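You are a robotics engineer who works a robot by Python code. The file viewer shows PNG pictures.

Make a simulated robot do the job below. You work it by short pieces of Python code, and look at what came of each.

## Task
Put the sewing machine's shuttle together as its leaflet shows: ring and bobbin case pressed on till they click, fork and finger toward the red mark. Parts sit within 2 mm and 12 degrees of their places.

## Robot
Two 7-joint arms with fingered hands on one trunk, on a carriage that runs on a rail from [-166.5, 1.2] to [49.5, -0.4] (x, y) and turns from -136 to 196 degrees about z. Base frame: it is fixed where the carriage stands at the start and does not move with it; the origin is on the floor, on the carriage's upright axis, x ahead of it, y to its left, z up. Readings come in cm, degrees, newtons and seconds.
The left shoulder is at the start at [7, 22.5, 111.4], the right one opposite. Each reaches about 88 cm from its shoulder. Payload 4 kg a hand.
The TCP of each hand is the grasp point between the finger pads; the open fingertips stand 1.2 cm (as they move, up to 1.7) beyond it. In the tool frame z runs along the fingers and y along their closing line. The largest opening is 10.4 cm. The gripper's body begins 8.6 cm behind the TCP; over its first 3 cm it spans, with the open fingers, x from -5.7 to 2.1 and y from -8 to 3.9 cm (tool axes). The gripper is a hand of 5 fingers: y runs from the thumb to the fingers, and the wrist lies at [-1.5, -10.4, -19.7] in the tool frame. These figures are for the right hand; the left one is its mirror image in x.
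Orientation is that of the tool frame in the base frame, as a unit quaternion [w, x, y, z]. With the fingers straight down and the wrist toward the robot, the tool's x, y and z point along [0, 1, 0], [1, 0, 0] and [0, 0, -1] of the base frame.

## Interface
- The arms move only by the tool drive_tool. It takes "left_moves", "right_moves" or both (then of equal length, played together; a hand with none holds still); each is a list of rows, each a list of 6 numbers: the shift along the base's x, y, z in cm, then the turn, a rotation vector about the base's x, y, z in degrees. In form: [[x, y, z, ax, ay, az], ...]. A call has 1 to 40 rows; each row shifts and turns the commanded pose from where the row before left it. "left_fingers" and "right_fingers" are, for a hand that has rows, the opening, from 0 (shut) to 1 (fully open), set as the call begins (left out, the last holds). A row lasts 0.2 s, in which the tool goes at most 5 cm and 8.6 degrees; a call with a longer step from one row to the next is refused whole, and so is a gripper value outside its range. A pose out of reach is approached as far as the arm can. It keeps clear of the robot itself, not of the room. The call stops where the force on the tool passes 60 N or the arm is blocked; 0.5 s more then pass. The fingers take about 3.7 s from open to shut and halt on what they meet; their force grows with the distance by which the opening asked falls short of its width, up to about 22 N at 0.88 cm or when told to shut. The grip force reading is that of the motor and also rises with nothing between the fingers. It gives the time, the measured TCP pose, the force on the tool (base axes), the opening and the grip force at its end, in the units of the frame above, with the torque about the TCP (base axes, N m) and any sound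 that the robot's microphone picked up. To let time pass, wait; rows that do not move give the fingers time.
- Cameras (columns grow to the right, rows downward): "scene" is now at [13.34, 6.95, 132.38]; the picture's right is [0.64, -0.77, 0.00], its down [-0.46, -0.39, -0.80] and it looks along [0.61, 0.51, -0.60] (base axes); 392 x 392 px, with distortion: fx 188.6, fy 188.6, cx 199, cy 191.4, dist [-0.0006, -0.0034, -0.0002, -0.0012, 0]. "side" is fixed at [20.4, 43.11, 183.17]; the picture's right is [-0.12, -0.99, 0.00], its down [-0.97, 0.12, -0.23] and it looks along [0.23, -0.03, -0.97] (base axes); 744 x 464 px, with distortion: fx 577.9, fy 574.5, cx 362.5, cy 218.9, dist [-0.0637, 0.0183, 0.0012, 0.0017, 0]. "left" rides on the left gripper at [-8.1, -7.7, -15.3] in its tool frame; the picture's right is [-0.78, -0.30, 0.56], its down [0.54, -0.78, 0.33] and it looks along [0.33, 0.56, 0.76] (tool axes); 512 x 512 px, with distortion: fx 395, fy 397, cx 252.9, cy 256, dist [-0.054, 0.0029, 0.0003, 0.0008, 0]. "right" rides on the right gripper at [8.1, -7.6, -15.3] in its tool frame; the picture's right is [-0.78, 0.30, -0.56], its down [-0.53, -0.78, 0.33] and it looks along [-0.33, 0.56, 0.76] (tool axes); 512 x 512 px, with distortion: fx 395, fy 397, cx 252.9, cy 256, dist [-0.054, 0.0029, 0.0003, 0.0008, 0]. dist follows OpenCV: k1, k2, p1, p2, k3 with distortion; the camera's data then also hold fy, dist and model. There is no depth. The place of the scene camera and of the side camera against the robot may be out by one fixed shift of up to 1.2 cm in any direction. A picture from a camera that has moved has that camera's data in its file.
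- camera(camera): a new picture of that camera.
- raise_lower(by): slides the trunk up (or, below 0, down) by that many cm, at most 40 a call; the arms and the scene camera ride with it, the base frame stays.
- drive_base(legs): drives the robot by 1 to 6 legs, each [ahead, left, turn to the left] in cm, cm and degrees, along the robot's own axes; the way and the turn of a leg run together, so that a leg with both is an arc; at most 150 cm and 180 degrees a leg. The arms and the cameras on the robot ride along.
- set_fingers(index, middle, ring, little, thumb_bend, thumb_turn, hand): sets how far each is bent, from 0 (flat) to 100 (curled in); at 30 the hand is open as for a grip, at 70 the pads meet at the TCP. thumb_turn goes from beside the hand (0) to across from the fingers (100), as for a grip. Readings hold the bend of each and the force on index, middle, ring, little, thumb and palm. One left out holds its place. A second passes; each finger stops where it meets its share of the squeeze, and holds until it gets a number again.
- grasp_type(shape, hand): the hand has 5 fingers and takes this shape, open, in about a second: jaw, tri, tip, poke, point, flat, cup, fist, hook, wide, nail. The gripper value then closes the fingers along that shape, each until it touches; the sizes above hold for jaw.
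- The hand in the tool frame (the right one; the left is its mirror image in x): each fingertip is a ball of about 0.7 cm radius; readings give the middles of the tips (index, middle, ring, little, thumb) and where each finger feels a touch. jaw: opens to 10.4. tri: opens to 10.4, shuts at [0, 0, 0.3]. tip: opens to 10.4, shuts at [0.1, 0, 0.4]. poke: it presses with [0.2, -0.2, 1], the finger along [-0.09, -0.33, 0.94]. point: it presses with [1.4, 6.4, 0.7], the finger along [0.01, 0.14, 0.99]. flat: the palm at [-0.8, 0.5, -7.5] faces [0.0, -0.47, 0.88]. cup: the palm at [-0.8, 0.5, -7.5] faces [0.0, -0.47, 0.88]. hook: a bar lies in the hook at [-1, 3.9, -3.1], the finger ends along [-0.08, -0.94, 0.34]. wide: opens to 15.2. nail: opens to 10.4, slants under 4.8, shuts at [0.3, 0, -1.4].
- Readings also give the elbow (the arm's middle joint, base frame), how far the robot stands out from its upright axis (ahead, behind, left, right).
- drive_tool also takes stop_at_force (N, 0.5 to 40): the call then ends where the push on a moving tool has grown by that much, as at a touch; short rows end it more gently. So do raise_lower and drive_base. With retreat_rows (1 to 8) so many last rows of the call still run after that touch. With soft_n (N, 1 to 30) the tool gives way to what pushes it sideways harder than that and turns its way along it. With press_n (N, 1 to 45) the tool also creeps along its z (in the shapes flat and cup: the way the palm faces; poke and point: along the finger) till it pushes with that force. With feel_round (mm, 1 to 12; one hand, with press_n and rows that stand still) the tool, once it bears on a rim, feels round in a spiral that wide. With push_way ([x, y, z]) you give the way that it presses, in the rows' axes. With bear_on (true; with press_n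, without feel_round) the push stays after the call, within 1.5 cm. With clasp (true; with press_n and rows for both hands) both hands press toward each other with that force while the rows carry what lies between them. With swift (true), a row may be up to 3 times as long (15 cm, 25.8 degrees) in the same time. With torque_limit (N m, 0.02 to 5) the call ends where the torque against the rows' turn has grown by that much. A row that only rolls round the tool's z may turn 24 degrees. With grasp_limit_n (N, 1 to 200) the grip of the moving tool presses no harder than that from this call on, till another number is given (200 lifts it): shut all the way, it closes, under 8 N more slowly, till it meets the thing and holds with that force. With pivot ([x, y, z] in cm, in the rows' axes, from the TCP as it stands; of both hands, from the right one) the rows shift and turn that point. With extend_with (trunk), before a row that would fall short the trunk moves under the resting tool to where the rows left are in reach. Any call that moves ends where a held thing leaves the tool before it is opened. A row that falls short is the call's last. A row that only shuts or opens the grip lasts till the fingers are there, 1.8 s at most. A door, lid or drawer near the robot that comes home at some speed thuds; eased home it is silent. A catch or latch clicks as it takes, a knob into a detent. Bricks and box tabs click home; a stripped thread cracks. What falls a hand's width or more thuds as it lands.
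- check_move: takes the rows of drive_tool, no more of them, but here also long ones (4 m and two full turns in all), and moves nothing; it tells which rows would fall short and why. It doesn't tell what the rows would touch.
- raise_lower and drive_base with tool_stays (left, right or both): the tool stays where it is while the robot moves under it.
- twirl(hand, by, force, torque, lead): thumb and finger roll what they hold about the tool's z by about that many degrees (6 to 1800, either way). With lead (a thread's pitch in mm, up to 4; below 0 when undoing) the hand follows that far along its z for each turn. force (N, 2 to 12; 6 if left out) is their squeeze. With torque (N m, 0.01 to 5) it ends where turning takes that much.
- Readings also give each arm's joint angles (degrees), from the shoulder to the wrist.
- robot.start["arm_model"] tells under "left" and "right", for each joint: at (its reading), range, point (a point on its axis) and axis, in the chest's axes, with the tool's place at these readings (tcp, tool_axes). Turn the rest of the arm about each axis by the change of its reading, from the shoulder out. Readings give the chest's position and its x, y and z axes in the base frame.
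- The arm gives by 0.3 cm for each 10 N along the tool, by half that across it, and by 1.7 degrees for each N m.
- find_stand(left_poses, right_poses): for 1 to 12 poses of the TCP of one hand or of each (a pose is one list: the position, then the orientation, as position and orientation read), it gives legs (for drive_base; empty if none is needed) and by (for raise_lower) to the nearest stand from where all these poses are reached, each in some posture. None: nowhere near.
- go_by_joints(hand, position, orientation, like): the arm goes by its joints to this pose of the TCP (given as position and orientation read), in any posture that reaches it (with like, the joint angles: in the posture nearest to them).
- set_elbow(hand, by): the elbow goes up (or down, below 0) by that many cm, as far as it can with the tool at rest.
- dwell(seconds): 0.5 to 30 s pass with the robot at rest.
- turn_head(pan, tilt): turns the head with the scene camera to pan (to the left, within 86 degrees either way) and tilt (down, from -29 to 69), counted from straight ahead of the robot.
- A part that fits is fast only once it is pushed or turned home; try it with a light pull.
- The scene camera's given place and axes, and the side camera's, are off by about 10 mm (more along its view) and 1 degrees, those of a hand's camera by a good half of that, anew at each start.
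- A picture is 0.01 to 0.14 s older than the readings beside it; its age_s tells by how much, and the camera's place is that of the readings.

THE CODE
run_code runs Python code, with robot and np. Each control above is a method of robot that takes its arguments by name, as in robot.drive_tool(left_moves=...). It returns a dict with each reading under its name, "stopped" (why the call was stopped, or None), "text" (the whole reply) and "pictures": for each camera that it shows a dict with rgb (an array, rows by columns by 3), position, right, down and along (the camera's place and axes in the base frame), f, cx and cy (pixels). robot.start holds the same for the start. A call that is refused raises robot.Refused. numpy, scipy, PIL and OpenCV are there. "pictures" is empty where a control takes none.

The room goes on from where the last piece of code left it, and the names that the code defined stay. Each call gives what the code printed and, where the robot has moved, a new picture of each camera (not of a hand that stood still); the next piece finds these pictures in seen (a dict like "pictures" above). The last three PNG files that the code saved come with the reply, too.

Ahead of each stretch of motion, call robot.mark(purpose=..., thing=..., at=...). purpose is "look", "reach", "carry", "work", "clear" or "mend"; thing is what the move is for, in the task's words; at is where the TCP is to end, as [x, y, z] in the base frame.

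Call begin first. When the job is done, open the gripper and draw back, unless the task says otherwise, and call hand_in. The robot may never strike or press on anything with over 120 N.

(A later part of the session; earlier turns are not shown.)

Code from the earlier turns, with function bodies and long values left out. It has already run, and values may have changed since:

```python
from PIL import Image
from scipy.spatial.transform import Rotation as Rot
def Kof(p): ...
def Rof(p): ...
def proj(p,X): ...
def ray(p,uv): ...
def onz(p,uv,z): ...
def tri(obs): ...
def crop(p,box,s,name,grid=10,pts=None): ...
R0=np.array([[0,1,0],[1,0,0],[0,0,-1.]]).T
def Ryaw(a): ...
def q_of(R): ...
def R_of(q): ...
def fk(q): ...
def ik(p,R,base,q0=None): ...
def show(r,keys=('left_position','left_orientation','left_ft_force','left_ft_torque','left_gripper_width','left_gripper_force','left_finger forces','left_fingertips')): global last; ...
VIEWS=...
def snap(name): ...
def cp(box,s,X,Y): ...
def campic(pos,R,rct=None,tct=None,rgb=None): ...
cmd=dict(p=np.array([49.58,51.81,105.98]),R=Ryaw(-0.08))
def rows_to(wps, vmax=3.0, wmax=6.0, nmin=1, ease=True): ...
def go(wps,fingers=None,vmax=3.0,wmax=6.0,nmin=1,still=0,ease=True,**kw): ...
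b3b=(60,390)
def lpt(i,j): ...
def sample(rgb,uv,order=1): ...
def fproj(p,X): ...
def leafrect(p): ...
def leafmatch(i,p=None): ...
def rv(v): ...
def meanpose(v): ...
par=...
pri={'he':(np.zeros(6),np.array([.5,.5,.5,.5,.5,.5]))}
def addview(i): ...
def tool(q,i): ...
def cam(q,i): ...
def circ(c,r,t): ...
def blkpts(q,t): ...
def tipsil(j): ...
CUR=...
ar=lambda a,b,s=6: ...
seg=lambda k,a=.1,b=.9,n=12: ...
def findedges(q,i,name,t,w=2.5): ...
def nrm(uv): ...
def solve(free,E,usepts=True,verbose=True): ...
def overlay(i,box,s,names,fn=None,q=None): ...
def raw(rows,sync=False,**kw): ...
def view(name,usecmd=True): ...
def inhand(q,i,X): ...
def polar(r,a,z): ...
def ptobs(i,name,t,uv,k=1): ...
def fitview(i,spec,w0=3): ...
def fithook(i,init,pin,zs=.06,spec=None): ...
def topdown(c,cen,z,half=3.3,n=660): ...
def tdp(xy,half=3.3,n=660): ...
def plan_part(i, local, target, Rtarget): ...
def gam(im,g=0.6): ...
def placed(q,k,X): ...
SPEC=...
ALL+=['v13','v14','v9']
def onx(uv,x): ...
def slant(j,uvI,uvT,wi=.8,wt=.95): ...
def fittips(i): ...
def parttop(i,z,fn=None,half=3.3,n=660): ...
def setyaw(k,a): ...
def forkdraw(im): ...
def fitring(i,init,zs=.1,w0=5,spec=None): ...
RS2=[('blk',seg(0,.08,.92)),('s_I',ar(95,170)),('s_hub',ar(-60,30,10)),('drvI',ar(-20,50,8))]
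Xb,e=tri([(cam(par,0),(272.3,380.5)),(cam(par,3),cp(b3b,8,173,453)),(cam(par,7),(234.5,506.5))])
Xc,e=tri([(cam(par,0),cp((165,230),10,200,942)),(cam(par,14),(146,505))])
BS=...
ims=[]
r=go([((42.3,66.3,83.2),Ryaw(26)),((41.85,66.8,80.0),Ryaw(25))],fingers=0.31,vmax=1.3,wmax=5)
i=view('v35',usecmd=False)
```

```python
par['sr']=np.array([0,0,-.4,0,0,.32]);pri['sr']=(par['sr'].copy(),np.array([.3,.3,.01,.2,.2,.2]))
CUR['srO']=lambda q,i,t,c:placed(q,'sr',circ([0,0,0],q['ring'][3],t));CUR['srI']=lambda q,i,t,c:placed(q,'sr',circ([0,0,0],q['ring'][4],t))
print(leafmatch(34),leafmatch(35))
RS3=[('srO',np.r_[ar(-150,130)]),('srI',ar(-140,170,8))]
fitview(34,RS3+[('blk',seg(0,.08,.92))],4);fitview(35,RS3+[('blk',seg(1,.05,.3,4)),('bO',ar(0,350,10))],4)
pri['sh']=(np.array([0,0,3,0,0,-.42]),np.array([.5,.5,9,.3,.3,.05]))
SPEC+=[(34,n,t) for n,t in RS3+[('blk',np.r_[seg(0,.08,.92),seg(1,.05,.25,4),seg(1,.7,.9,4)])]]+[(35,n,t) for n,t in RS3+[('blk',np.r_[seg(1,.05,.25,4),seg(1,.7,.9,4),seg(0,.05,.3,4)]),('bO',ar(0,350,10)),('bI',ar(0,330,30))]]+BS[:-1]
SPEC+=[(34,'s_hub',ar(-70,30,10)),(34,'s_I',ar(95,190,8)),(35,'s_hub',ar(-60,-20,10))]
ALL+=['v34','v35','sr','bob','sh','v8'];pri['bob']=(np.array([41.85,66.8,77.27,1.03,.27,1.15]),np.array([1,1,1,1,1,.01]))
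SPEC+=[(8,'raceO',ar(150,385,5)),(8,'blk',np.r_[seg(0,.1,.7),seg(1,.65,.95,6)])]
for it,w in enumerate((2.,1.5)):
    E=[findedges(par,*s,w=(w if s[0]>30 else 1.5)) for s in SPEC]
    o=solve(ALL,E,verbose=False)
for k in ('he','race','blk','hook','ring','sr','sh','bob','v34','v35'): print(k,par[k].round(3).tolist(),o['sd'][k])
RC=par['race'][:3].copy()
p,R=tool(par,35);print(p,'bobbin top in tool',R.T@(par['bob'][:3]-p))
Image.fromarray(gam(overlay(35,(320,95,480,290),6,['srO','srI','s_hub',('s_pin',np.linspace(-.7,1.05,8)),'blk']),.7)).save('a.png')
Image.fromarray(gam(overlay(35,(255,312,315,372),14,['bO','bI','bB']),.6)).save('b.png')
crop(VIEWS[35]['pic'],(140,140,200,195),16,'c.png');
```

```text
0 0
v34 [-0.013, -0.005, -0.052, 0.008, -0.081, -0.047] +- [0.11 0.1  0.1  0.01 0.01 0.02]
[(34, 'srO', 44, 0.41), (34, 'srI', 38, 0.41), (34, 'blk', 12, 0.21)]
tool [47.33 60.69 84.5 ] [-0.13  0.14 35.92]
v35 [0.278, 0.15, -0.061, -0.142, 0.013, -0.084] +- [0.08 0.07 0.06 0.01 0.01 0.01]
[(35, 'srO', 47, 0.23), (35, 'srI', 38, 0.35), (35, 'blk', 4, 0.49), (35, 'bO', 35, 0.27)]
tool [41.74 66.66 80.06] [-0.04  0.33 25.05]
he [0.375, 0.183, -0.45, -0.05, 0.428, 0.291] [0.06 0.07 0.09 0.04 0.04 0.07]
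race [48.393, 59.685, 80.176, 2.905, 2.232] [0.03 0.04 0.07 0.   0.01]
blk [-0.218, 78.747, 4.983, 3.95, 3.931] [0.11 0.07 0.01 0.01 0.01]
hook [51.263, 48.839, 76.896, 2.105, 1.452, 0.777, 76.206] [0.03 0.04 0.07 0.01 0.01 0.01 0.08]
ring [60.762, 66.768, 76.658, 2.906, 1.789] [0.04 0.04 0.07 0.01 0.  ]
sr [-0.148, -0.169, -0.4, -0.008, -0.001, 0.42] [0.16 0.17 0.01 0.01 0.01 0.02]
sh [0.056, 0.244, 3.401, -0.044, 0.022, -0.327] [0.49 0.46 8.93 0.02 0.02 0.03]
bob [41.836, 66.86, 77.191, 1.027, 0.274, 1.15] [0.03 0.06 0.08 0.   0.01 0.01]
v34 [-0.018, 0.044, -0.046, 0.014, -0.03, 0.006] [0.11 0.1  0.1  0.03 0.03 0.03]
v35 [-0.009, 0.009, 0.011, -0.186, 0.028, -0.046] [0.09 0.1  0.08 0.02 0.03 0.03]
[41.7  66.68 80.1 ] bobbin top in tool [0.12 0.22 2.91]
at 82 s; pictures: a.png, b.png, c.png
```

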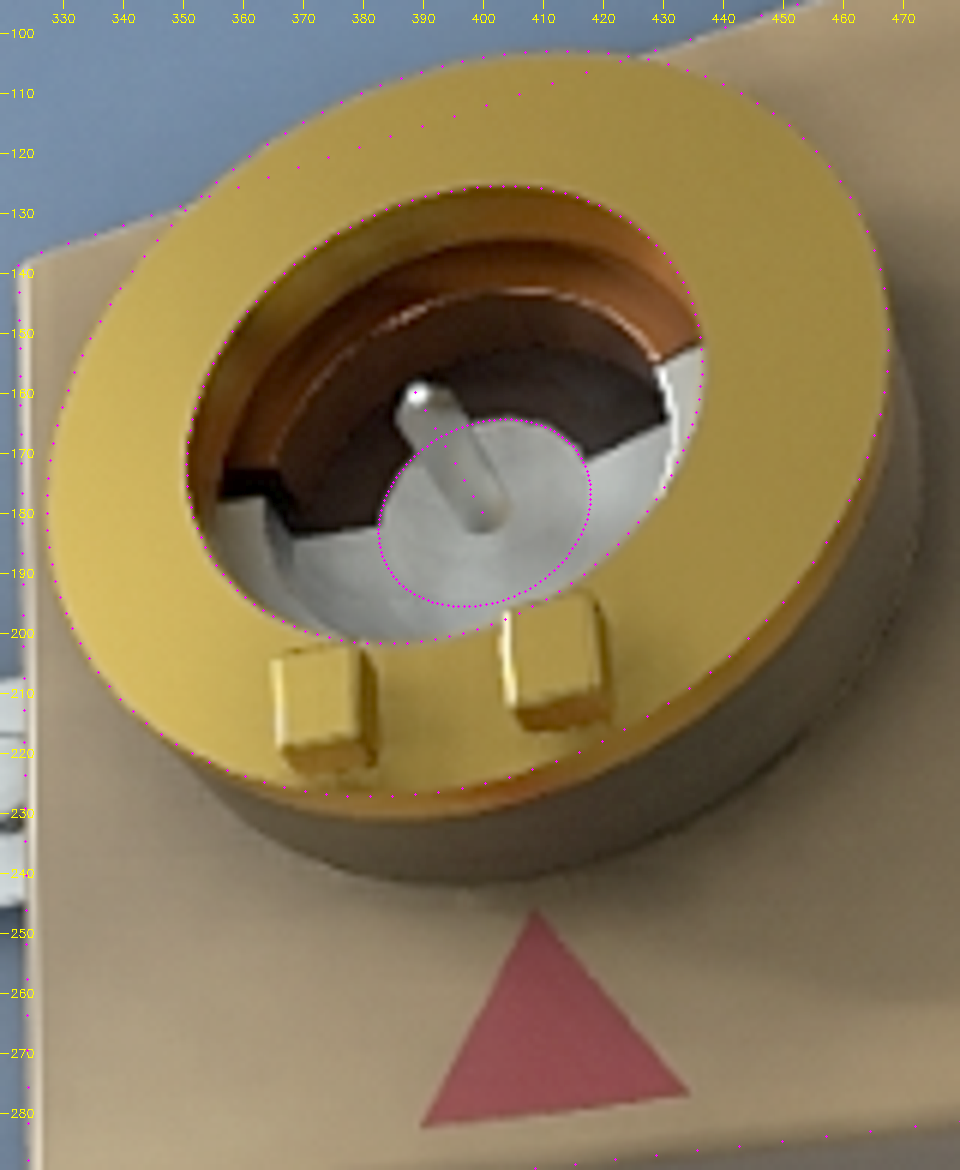

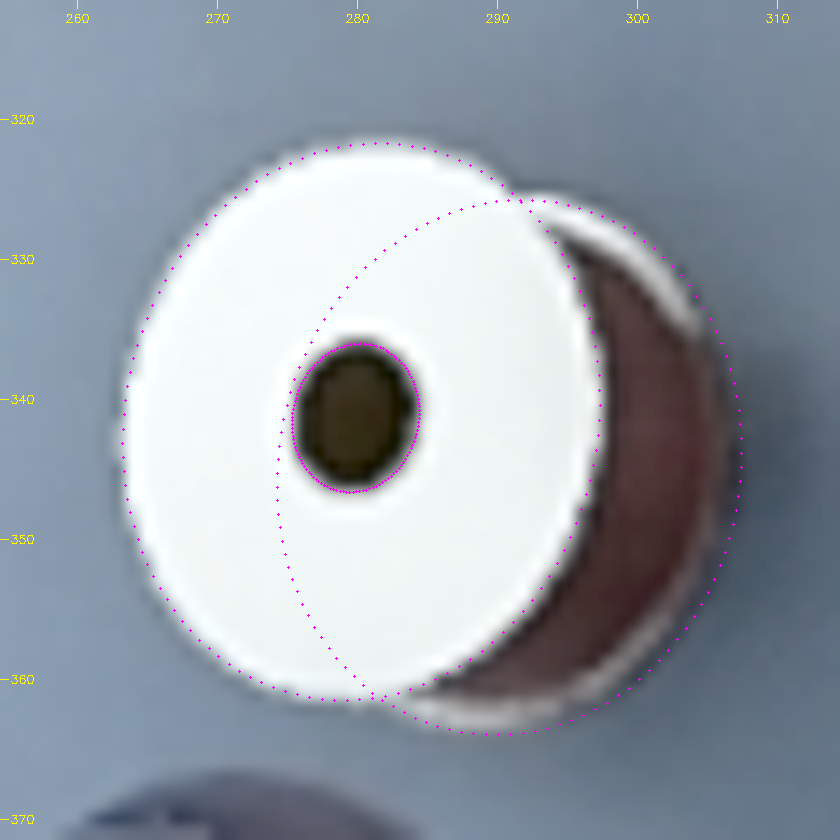

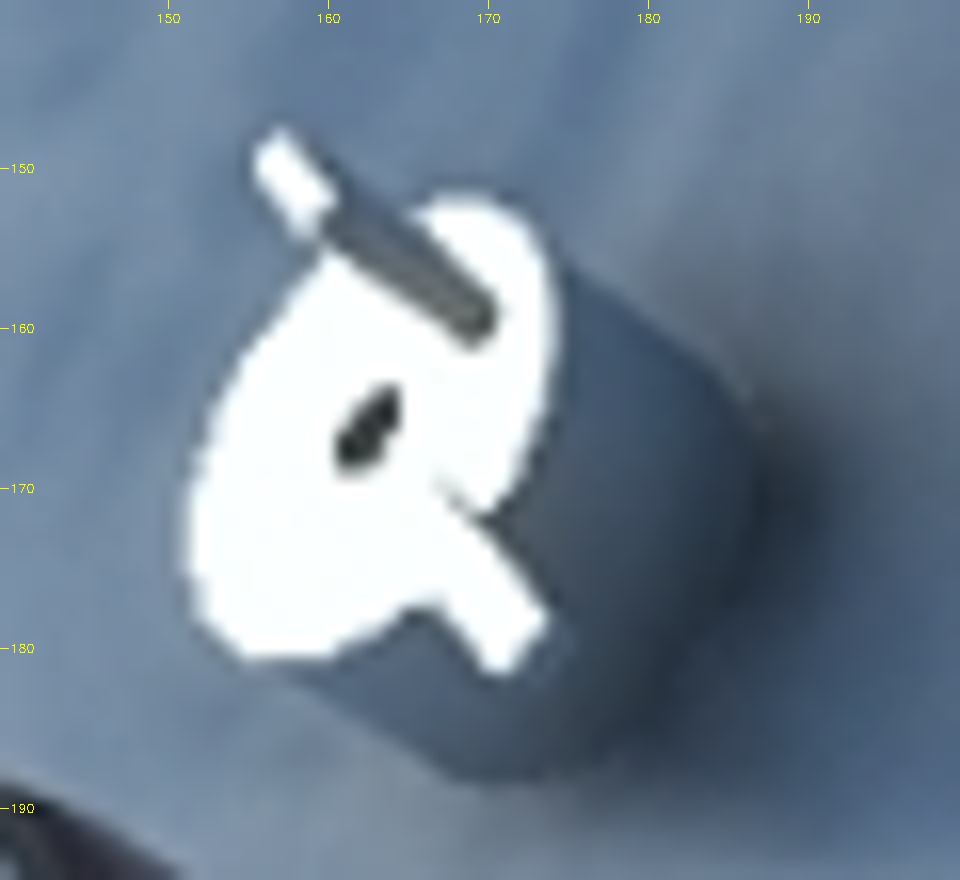

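```python
r=go([(cmd['p']+[.14,.18,-1.6],Ryaw(25)),(cmd['p']+[.14,.18,-2.8],Ryaw(25))],vmax=.7)
i=view('v36',usecmd=False)
CUR['k_O']=lambda q,i,t,c:inhand(q,i,circ([0,0,0],q['bob'][3],t));CUR['k_I']=lambda q,i,t,c:inhand(q,i,circ([0,0,0],q['bob'][4],t));CUR['k_B']=lambda q,i,t,c:inhand(q,i,circ([0,0,-1.06],q['bob'][3],t))
fitview(i,RS3+[('bO',ar(-110,30,10))],4)
p,R=tool(par,i);bt=R.T@(par['bob'][:3]-p);print('bobbin top in tool',bt)
overlay(i,(200,260,320,400),7,['bO','bI'],'a.png');
if abs(bt[0])<.15 and abs(bt[1])<.25 and -.05<bt[2]<.2:
    r=raw([[0,0,0]]*2,left_fingers=0.0,grasp_limit_n=6)
    i=view('v37',usecmd=False)
    overlay(i,(200,260,320,400),7,['bO','bI'],'b.png');
```

```text
clock: 83.2
left_position: [42.03, 66.9, 77.4]
left_orientation: [0.0, 0.537, 0.844, -0.003]
left_ft_force: [0.1, -0.6, 0.7]
left_ft_torque: [-0.01, 0.03, -0.02]
left_gripper_width: 3.03
left_gripper_force: 0.0
left_shape: tip
left_bend: [57.0, 93.0, 95.0, 96.0, 58.0, 100.0]
left_finger forces: [0.0, 0.1, 0.0, 0.0, 0.0, 0.1]
left_fingertips: [[0.0, 2.36, 0.32], [0.94, -0.42, -4.67], [2.58, -0.71, -5.57], [3.56, -0.81, -6.13], [-0.03, -2.45, 0.32]]
left_joint angles: [-45.7, 41.8, 59.3, 101.1, 63.2, -61.2, -5.9]
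left_elbow: [5.36, 46.37, 93.83]
left joints allow a turn about the tool's z of: [170.0, -100.0]
robot x, y, heading: [14.85, -0.24, -0.2]
chest position: [14.85, -0.15, 111.43]
cmd [41.99 66.98 77.2 ] err [ 0.04 -0.08  0.2 ] [-0.29  0.18  0.07] stopped None
view 36 cam-derived tcp [41.86 66.94 77.28]
v36 [-0.093, -0.022, -0.046, -0.032, -0.051, 0.002] +- [0.08 0.07 0.07 0.01 0.01 0.01]
[(36, 'srO', 45, 0.46), (36, 'srI', 39, 0.39), (36, 'bO', 15, 0.1)]
tool [41.91 66.87 77.34] [-0.27  0.21 25.09]
bobbin top in tool [ 0.03 -0.07  0.15]
clock: 84.8
left_position: [42.02, 66.91, 77.37]
left_orientation: [0.0, 0.537, 0.844, -0.003]
left_ft_force: [0.3, -0.2, 0.4]
left_mean force: [0.15, -0.06, 0.2]
left_ft_torque: [0.01, -0.02, 0.0]
left_gripper_width: 1.23
left_gripper_force: 6.5
left_shape: tip
left_bend: [64.0, 96.0, 99.0, 100.0, 64.0, 100.0]
left_finger forces: [6.7, 0.1, 0.0, 0.1, 6.6, 0.1]
left_fingertips: [[0.01, 1.26, 0.37], [0.89, -0.29, -5.17], [2.46, -0.67, -6.03], [3.64, -0.69, -6.73], [0.0, -1.67, 0.29]]
left_touch: [[-0.06, 0.98, 0.36], -, -, -, [0.13, -1.07, 0.21]]
left_joint angles: [-45.7, 41.8, 59.3, 101.1, 63.2, -61.2, -5.9]
left_elbow: [5.36, 46.37, 93.83]
left joints allow a turn about the tool's z of: [170.0, -100.0]
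robot x, y, heading: [14.85, -0.24, -0.2]
chest position: [14.84, -0.15, 111.43]
cmd [41.99 66.98 77.2 ] err [ 0.03 -0.07  0.17] [-0.29  0.18  0.07] stopped None
view 37 cam-derived tcp [41.84 66.94 77.26]
at 85 s; pictures: scene, left, side, a.png, b.png
```

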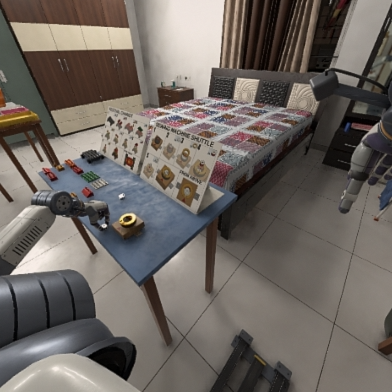

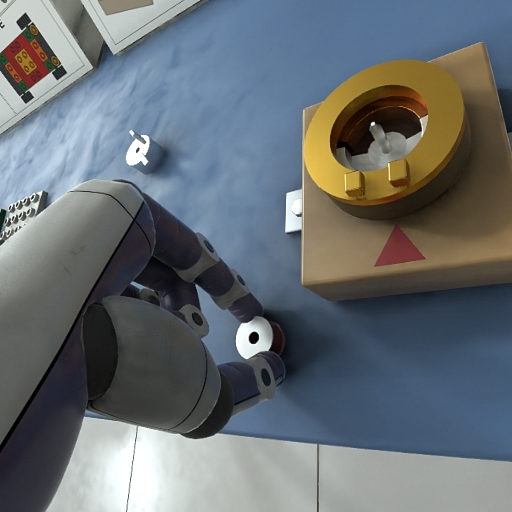

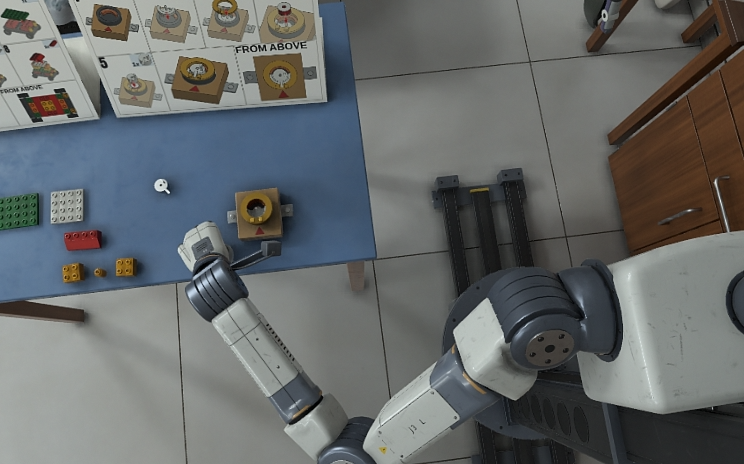

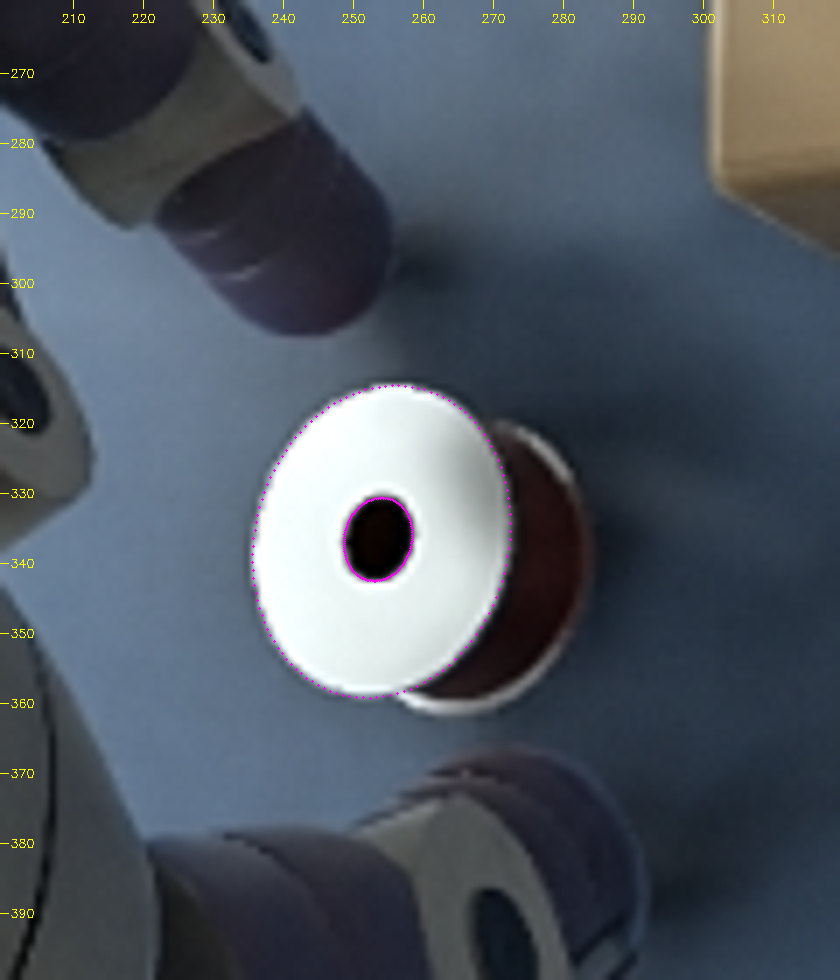

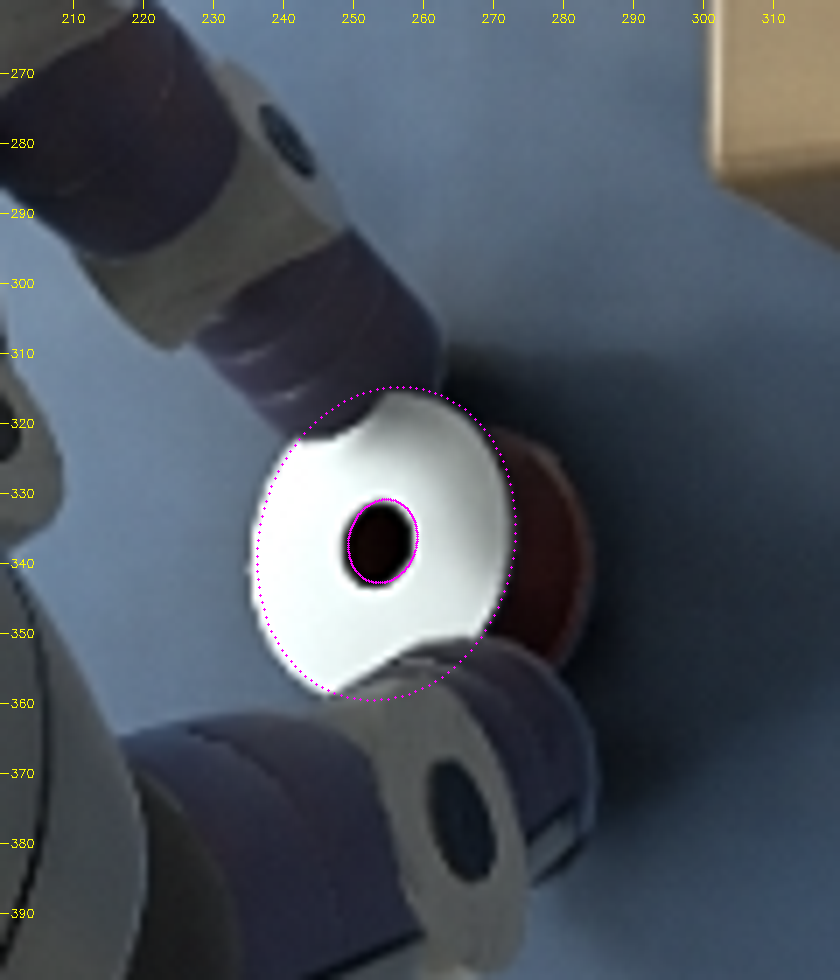

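```python
robot.mark(purpose='carry',thing='bobbin',at=[48.4,59.7,81.8])
r=go([(cmd['p']+[0,0,2.2],Ryaw(25))],vmax=.8)
i=view('v38',usecmd=False)
BSP=[('k_O',np.r_[ar(-120,-45,8),ar(45,120,8)]),('k_I',ar(0,340,20)),('k_B',ar(-130,-70,8))]
def pintop(): return placed(par,'sh',[[0,0,1.05]])[0]
def fitbob(i,init,zs=.04,w0=3,spec=None):
    init=np.array(init,float);par['h%d'%i]=init.copy();pri['h%d'%i]=(init.copy(),np.array([8,8,.1,.5,.5,zs]))
    for it,w in enumerate((w0,1.5,1.2)):
        solve(['h%d'%i],[findedges(par,i,n,t,w) for n,t in (spec or BSP)[:2+(it>0)]],False,it==2)
    p,R=tool(par,i)
    print('bobbin bottom - pin top',inhand(par,i,[[0,0,-1.15]])-pintop(),'rot',Rot.from_matrix(R@R0.T@rv(par['h%d'%i][:3])).as_rotvec(degrees=True))
fitbob(37,[0,0,0,-.07,.03,-.15]);fitbob(38,par['h37'])
Image.fromarray(gam(overlay(38,(220,290,300,380),11,['k_O','k_I','k_B']),.6)).save('a.png')
```

```text
clock: 86.1
left_position: [42.15, 66.92, 79.4]
left_orientation: [0.0, 0.537, 0.844, -0.003]
left_ft_force: [-1.2, -0.1, 0.6]
left_ft_torque: [-0.03, -0.02, -0.01]
left_gripper_width: 1.3
left_gripper_force: 5.7
left_shape: tip
left_bend: [64.0, 100.0, 100.0, 100.0, 63.0, 100.0]
left_finger forces: [6.6, 0.0, 0.1, 0.0, 6.6, 0.0]
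left_fingertips: [[0.01, 1.26, 0.37], [0.8, -0.28, -5.95], [2.46, -0.47, -6.49], [3.76, -0.46, -7.0], [0.0, -1.67, 0.29]]
left_touch: [[-0.09, 0.94, 0.39], -, -, -, [-0.04, -1.04, 0.35]]
left_joint angles: [-46.4, 42.8, 61.9, 102.6, 64.1, -63.8, -4.8]
left_elbow: [5.03, 46.95, 94.55]
left joints allow a turn about the tool's z of: [170.0, -160.0]
robot x, y, heading: [14.85, -0.24, -0.2]
chest position: [14.85, -0.15, 111.43]
cmd [41.99 66.98 79.4 ] err [ 0.16 -0.06  0.  ] [-0.29  0.18  0.07] stopped None
view 38 cam-derived tcp [41.98 66.91 79.42]
h37 [1.093, 0.028, -0.0, -0.106, 0.047, -0.15] +- [0.57 1.26 0.1  0.02 0.02 0.04]
[(37, 'k_O', 20, 0.08), (37, 'k_I', 18, 0.16), (37, 'k_B', 4, 0.81)]
bobbin bottom - pin top [[-6.55  7.23 -4.88]] rot [ 0.87  0.47 25.13]
h38 [0.709, -0.065, -0.0, -0.108, 0.02, -0.131] +- [0.53 1.22 0.1  0.02 0.02 0.03]
[(38, 'k_O', 20, 0.12), (38, 'k_I', 18, 0.18), (38, 'k_B', 8, 0.17)]
bobbin bottom - pin top [[-6.4   7.19 -2.77]] rot [ 0.42  0.31 25.16]
at 86 s; pictures: scene, left, side, a.png
```

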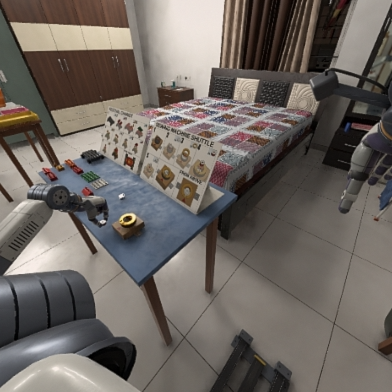

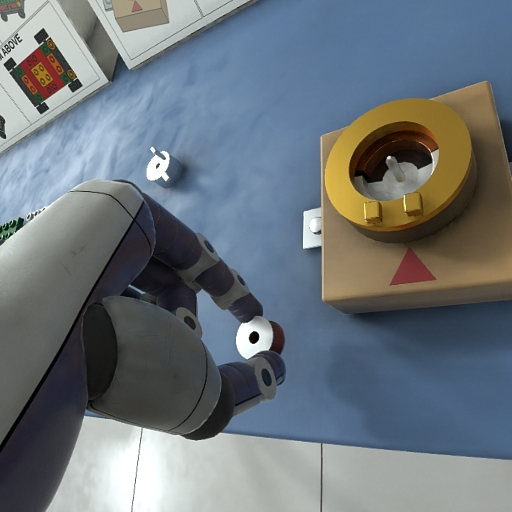

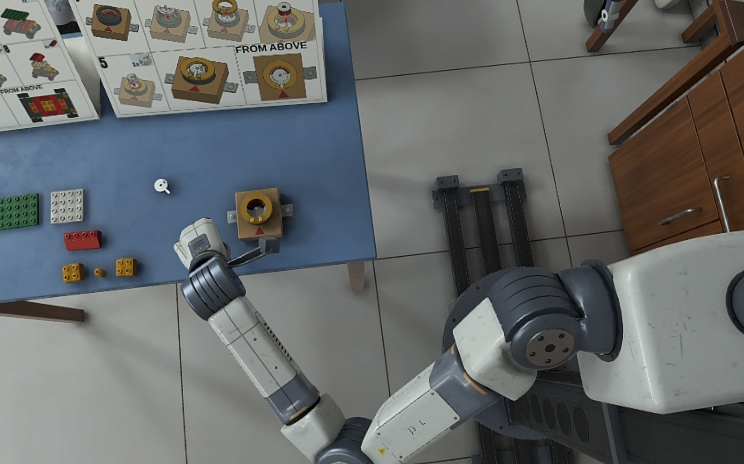

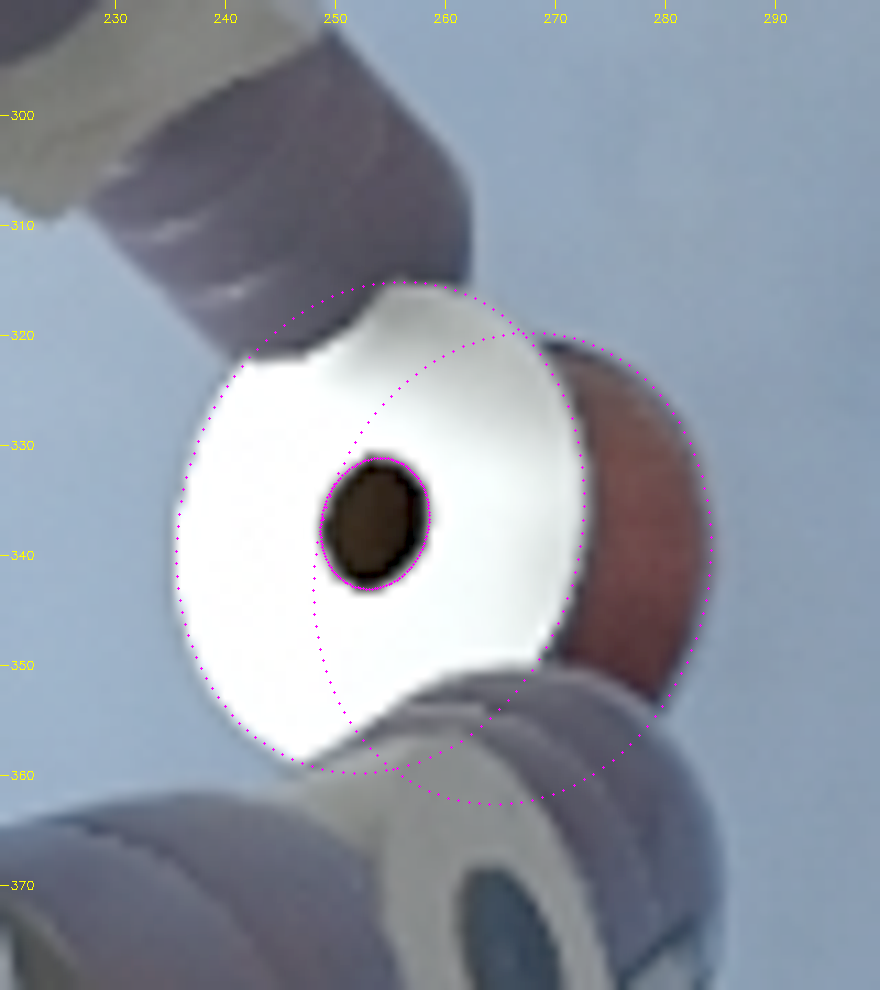

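```python
PT=pintop()
cmd['p']=np.array([42.05,66.93,79.41])
w=[plan_part(38,[0,0,-1.15],[42.6,66.2,81.8],rv([0,0,30])),plan_part(38,[0,0,-1.15],PT+[-.3,.35,2.0],rv([0,0,54])),plan_part(38,[0,0,-1.15],PT+[0,0,.45],rv([0,0,55]))]
r=go(w,vmax=1.4,wmax=5)
i=view('v39',usecmd=False)
par['h39']=par['h38'].copy()
Image.fromarray(gam(overlay(i,(190,240,380,430),6,['k_O','k_B','srO','srI','blk']),.7)).save('a.png')
```

```text
clock: 89.1
left_position: [48.33, 59.69, 82.68]
left_orientation: [0.006, 0.305, 0.952, -0.001]
left_ft_force: [-0.3, -0.8, 0.1]
left_ft_torque: [-0.01, -0.01, -0.01]
left_gripper_width: 1.3
left_gripper_force: 5.3
left_shape: tip
left_bend: [64.0, 100.0, 100.0, 100.0, 63.0, 100.0]
left_finger forces: [6.6, 0.0, 0.1, 0.1, 6.6, 0.0]
left_fingertips: [[0.01, 1.26, 0.37], [0.8, -0.28, -5.95], [2.46, -0.47, -6.49], [3.76, -0.46, -7.0], [0.0, -1.67, 0.29]]
left_touch: [[-0.1, 0.91, 0.33], -, -, -, [0.03, -1.12, 0.39]]
left_joint angles: [-39.1, 50.0, 48.2, 120.1, 35.4, -81.9, 51.1]
left_elbow: [10.03, 49.57, 94.35]
left joints allow a turn about the tool's z of: [220.0, -110.0]
robot x, y, heading: [14.85, -0.24, -0.2]
chest position: [14.85, -0.15, 111.43]
cmd [48.42 59.8  82.63] err [-0.09 -0.11  0.05] [-0.21 -0.11 -0.37] stopped None
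view 39 cam-derived tcp [48.2  59.69 82.67]
at 89 s; pictures: scene, left, side, a.png
```

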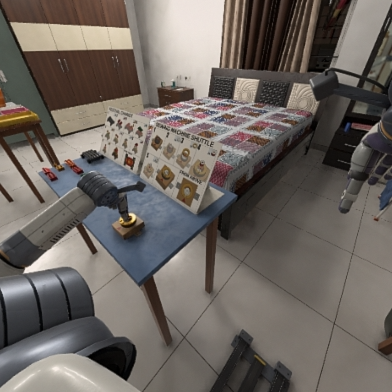

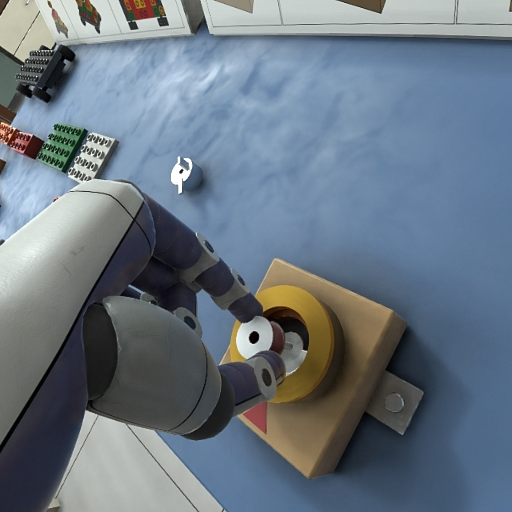

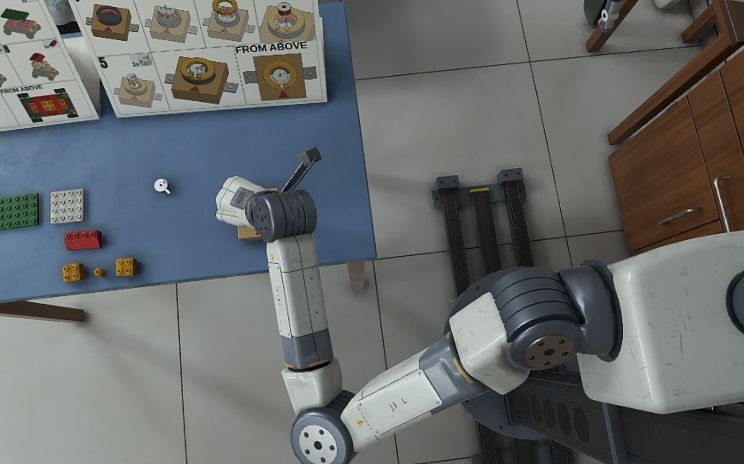

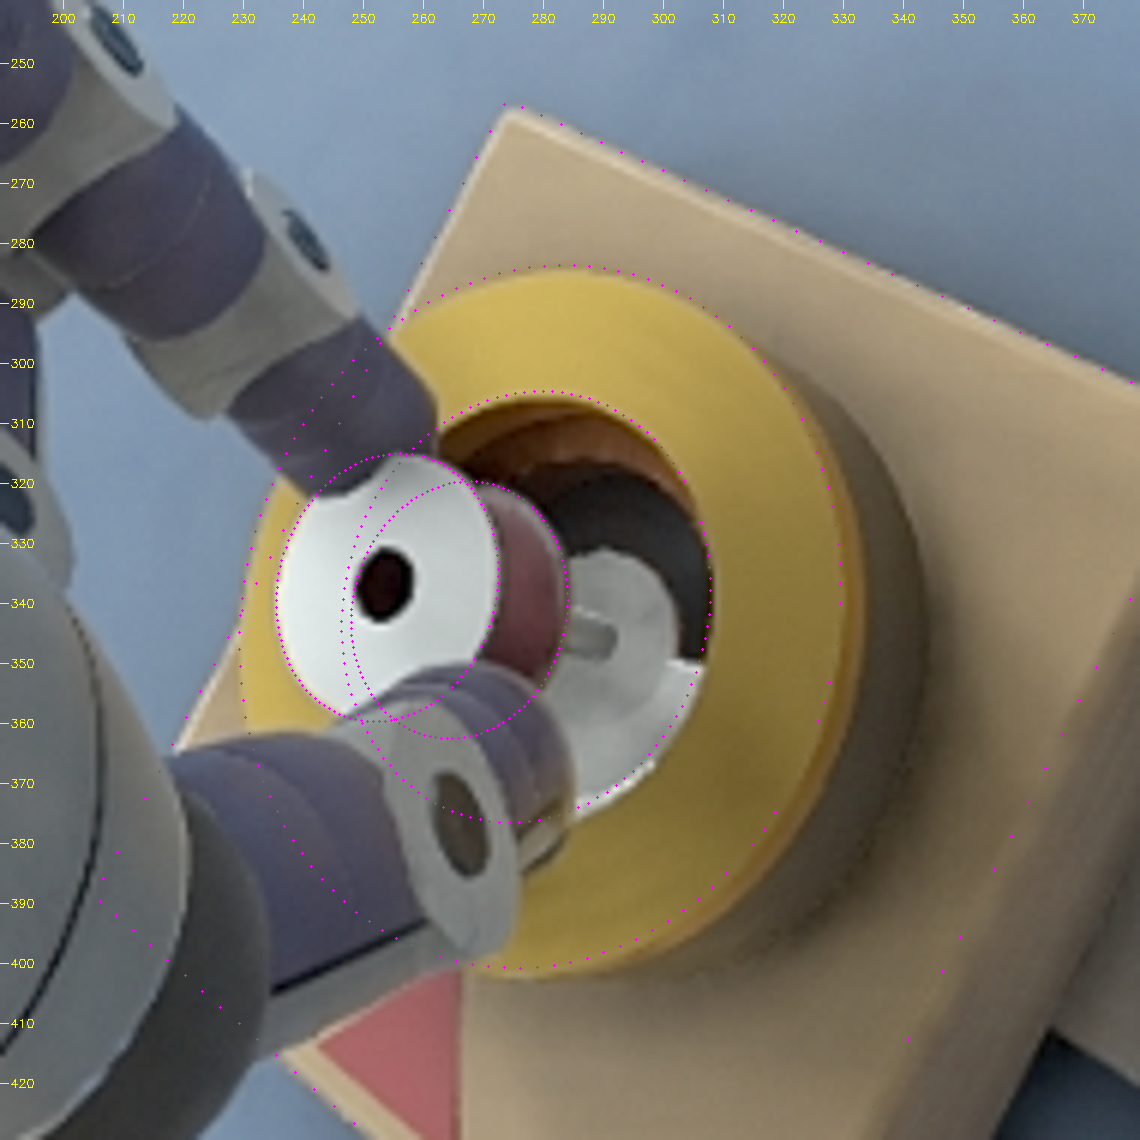

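```python
RS4=[('srO',np.r_[ar(-100,60)]),('srI',ar(-90,45,8)),('s_hub',ar(-60,50,10)),('blk',np.r_[seg(0,.08,.92),seg(1,.03,.25,4),seg(2,.5,.95,6)])]
pri['v39']=(np.zeros(6),np.array([.12]*3+[.08]*3))
fitview(39,RS4,3);fitbob(39,par['h38'])
Image.fromarray(gam(overlay(39,(220,275,345,405),9,['k_O','k_B','srO','srI','s_hub',('s_pin',np.linspace(-.7,1.05,8))]),.7)).save('a.png')
```

```text
v39 [-0.018, 0.205, -0.156, 0.042, 0.067, -0.023] +- [0.1  0.09 0.1  0.01 0.01 0.02]
[(39, 'srO', 25, 0.11), (39, 'srI', 17, 0.21), (39, 's_hub', 12, 0.39), (39, 'blk', 22, 0.38)]
tool [48.31 59.76 82.65] [-0.45 -0.25 54.49]
h39 [0.113, 0.448, -0.0, -0.119, 0.002, -0.102] +- [0.53 1.21 0.1  0.02 0.02 0.03]
[(39, 'k_O', 20, 0.12), (39, 'k_I', 18, 0.22), (39, 'k_B', 8, 0.41)]
bobbin bottom - pin top [[-0.11 -0.06  0.5 ]] rot [-0.56  0.22 54.49]
at 89 s; pictures: a.png
```

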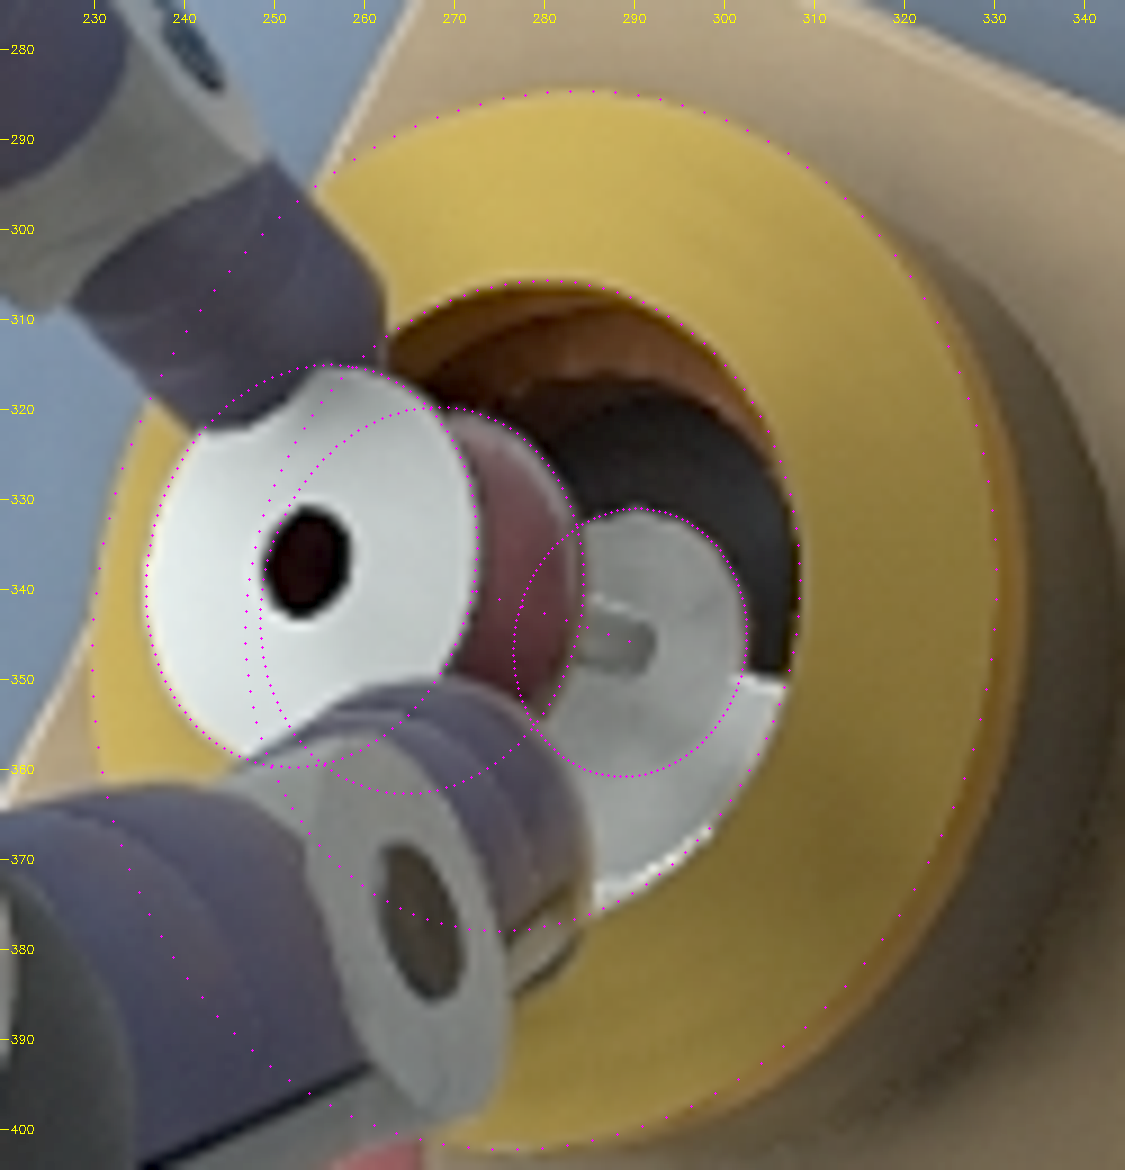

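```python
def lookbob(name):
    i=view(name,usecmd=False);pri['v%d'%i]=(np.zeros(6),np.array([.12]*3+[.08]*3))
    fitview(i,RS4,3);h=par['h38'].copy();h[5]=-.14;fitbob(i,h,zs=.02);return i
r=raw([[.07,.02,-.2],[.04,0.01,-.15]])
i=lookbob('v40')
d=inhand(par,i,[[0,0,-1.15]])[0]-pintop()
if np.hypot(*d[:2])<.14:
    n=5;r=raw([[-d[0]*.8,-d[1]*.8,-.05]]+[[0,0,-(d[2]+.35)/n]]*n+[[0,0,0]]*2,stop_at_force=4,sync=True)
    i=lookbob('v41')
Image.fromarray(gam(overlay(i,(205,270,330,405),9,['k_O','k_B','srO','srI','s_hub']),.7)).save('a.png')
```

```text
clock: 90.0
left_position: [48.56, 59.76, 82.42]
left_orientation: [0.006, 0.305, 0.952, -0.001]
left_ft_force: [0.1, 0.3, 0.3]
left_ft_torque: [0.01, 0.02, 0.03]
left_gripper_width: 1.3
left_gripper_force: 5.9
left_shape: tip
left_bend: [64.0, 100.0, 100.0, 100.0, 63.0, 100.0]
left_finger forces: [6.6, 0.0, 0.1, 0.0, 6.5, 0.0]
left_fingertips: [[0.01, 1.26, 0.37], [0.8, -0.28, -5.95], [2.46, -0.47, -6.49], [3.76, -0.46, -7.0], [0.0, -1.67, 0.29]]
left_touch: [[-0.05, 0.87, 0.38], -, -, -, [0.03, -1.12, 0.33]]
left_joint angles: [-38.7, 50.2, 47.5, 119.7, 35.1, -81.5, 51.3]
left_elbow: [9.89, 49.61, 94.41]
left joints allow a turn about the tool's z of: [210.0, -110.0]
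robot x, y, heading: [14.85, -0.24, -0.2]
chest position: [14.84, -0.15, 111.42]
cmd [48.53 59.83 82.28] err [ 0.03 -0.07  0.14] [-0.21 -0.11 -0.37] stopped None
view 40 cam-derived tcp [48.47 59.68 82.39]
v40 [0.005, 0.264, -0.055, 0.011, 0.087, -0.024] +- [0.1  0.1  0.1  0.01 0.01 0.02]
[(40, 'srO', 23, 0.18), (40, 'srI', 17, 0.2), (40, 's_hub', 10, 0.37), (40, 'blk', 22, 0.36)]
tool [48.52 59.81 82.38] [-0.32 -0.13 54.51]
h40 [0.229, 0.719, -0.0, -0.111, 0.013, -0.126] +- [0.52 1.22 0.1  0.01 0.01 0.02]
[(40, 'k_O', 20, 0.15), (40, 'k_I', 18, 0.25), (40, 'k_B', 8, 0.39)]
bobbin bottom - pin top [[0.09 0.01 0.21]] rot [-0.45  0.64 54.51]
clock: 91.8
left_position: [48.38, 59.74, 81.9]
left_orientation: [0.006, 0.305, 0.952, -0.001]
left_ft_force: [-0.7, 1.3, 1.0]
left_mean force: [0.01, 0.39, 0.85]
left_ft_torque: [-0.03, 0.04, -0.02]
left_gripper_width: 1.3
left_gripper_force: 6.0
left_shape: tip
left_bend: [64.0, 100.0, 100.0, 100.0, 63.0, 100.0]
left_finger forces: [6.7, 0.0, 0.0, 0.0, 7.5, 0.0]
left_fingertips: [[0.01, 1.26, 0.37], [0.8, -0.28, -5.95], [2.46, -0.47, -6.49], [3.76, -0.46, -7.0], [0.0, -1.67, 0.29]]
left_touch: [[-0.15, 0.91, 0.3], -, -, -, [-0.05, -1.23, 0.39]]
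left_joint angles: [-38.8, 49.7, 46.9, 119.4, 34.5, -80.7, 51.2]
left_elbow: [9.91, 49.52, 94.22]
left joints allow a turn about the tool's z of: [210.0, -110.0]
robot x, y, heading: [14.85, -0.24, -0.2]
chest position: [14.84, -0.16, 111.43]
cmd [48.45 59.82 81.68] err [-0.07 -0.08  0.22] [-0.21 -0.11 -0.37] stopped None
view 41 cam-derived tcp [48.33 59.88 81.77]
v41 [0.01, 0.284, -0.064, 0.054, 0.033, -0.032] +- [0.1  0.09 0.1  0.   0.01 0.02]
[(41, 'srO', 24, 0.23), (41, 'srI', 17, 0.11), (41, 's_hub', 10, 0.58), (41, 'blk', 22, 0.39)]
tool [48.41 59.84 81.8 ] [-0.36 -0.11 54.54]
h41 [0.321, 0.757, 0.0, -0.106, 0.015, -0.127] +- [0.53 1.23 0.1  0.01 0.01 0.02]
[(41, 'k_O', 20, 0.13), (41, 'k_I', 18, 0.28), (41, 'k_B', 8, 0.59)]
bobbin bottom - pin top [[-0.03  0.04 -0.37]] rot [-0.42  0.74 54.54]
at 92 s; pictures: scene, left, side, a.png
```

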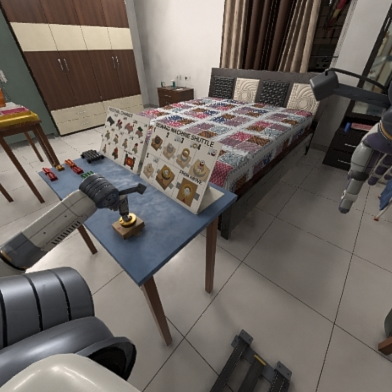

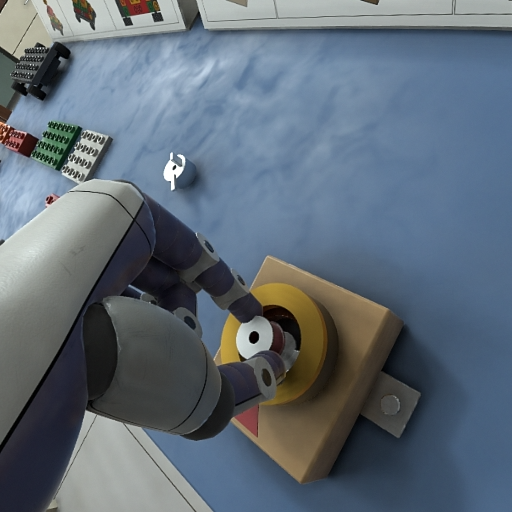

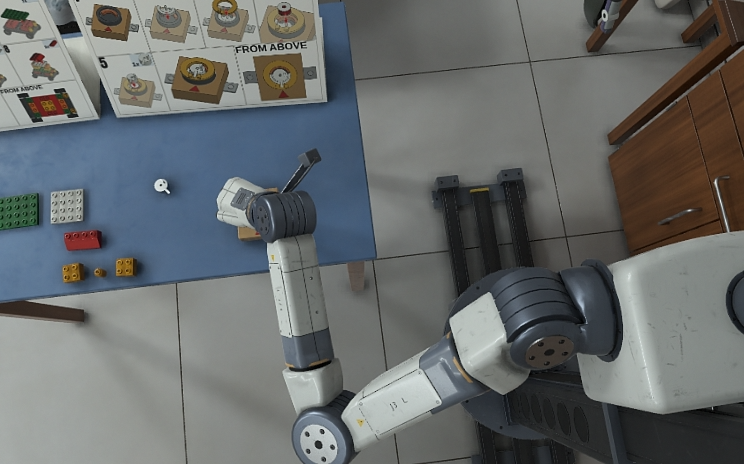

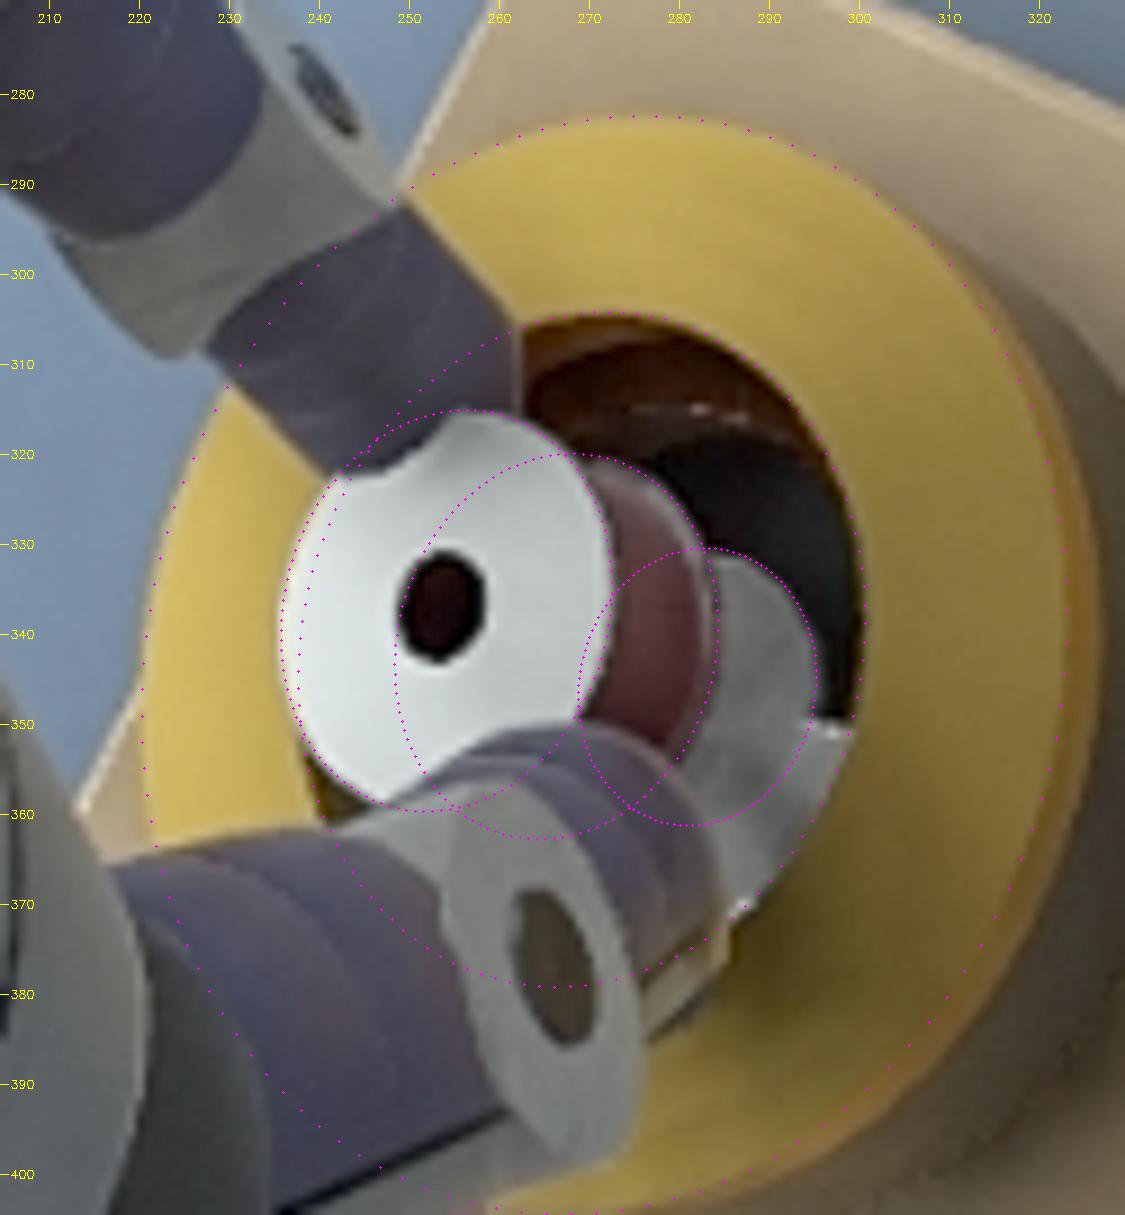

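```python
robot.mark(purpose='clear',thing='bobbin',at=[48.9,60.8,85])
ax=cmd['R'][:,0]
r=raw([np.r_[0,0,.08,-1.0*ax],[0,0,0],[0,0,0]],left_fingers=0.27)
i=view('v42',usecmd=False)
Image.fromarray(gam(crop(VIEWS[i]['pic'],(205,270,330,405),9,None),.7)).save('a.png')
```

```text
clock: 92.9
left_position: [48.39, 59.7, 81.95]
left_orientation: [0.01, 0.305, 0.952, 0.007]
left_ft_force: [0.4, 0.1, 1.4]
left_mean force: [0.25, 0.13, 0.17]
left_ft_torque: [-0.02, 0.0, 0.0]
left_gripper_width: 2.84
left_gripper_force: 0.0
left_shape: tip
left_bend: [57.0, 96.0, 98.0, 99.0, 58.0, 100.0]
left_finger forces: [0.0, 0.0, 0.0, 0.1, 0.3, 0.1]
left_fingertips: [[0.0, 2.21, 0.5], [0.76, -0.56, -5.19], [2.51, -0.7, -6.03], [3.67, -0.75, -6.63], [0.01, -2.49, 0.3]]
left_touch: [-, -, -, -, [-0.44, -2.79, 1.17]]
left_joint angles: [-39.0, 49.0, 46.9, 120.0, 33.6, -80.0, 51.4]
left_elbow: [9.31, 49.13, 94.29]
left joints allow a turn about the tool's z of: [220.0, -110.0]
robot x, y, heading: [14.85, -0.24, -0.2]
chest position: [14.84, -0.15, 111.42]
cmd [48.45 59.82 81.98] err [-0.06 -0.12 -0.03] [-0.29 -0.25 -0.38] stopped None
view 42 cam-derived tcp [48.48 59.78 81.81]
at 93 s; pictures: scene, left, side, a.png
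```

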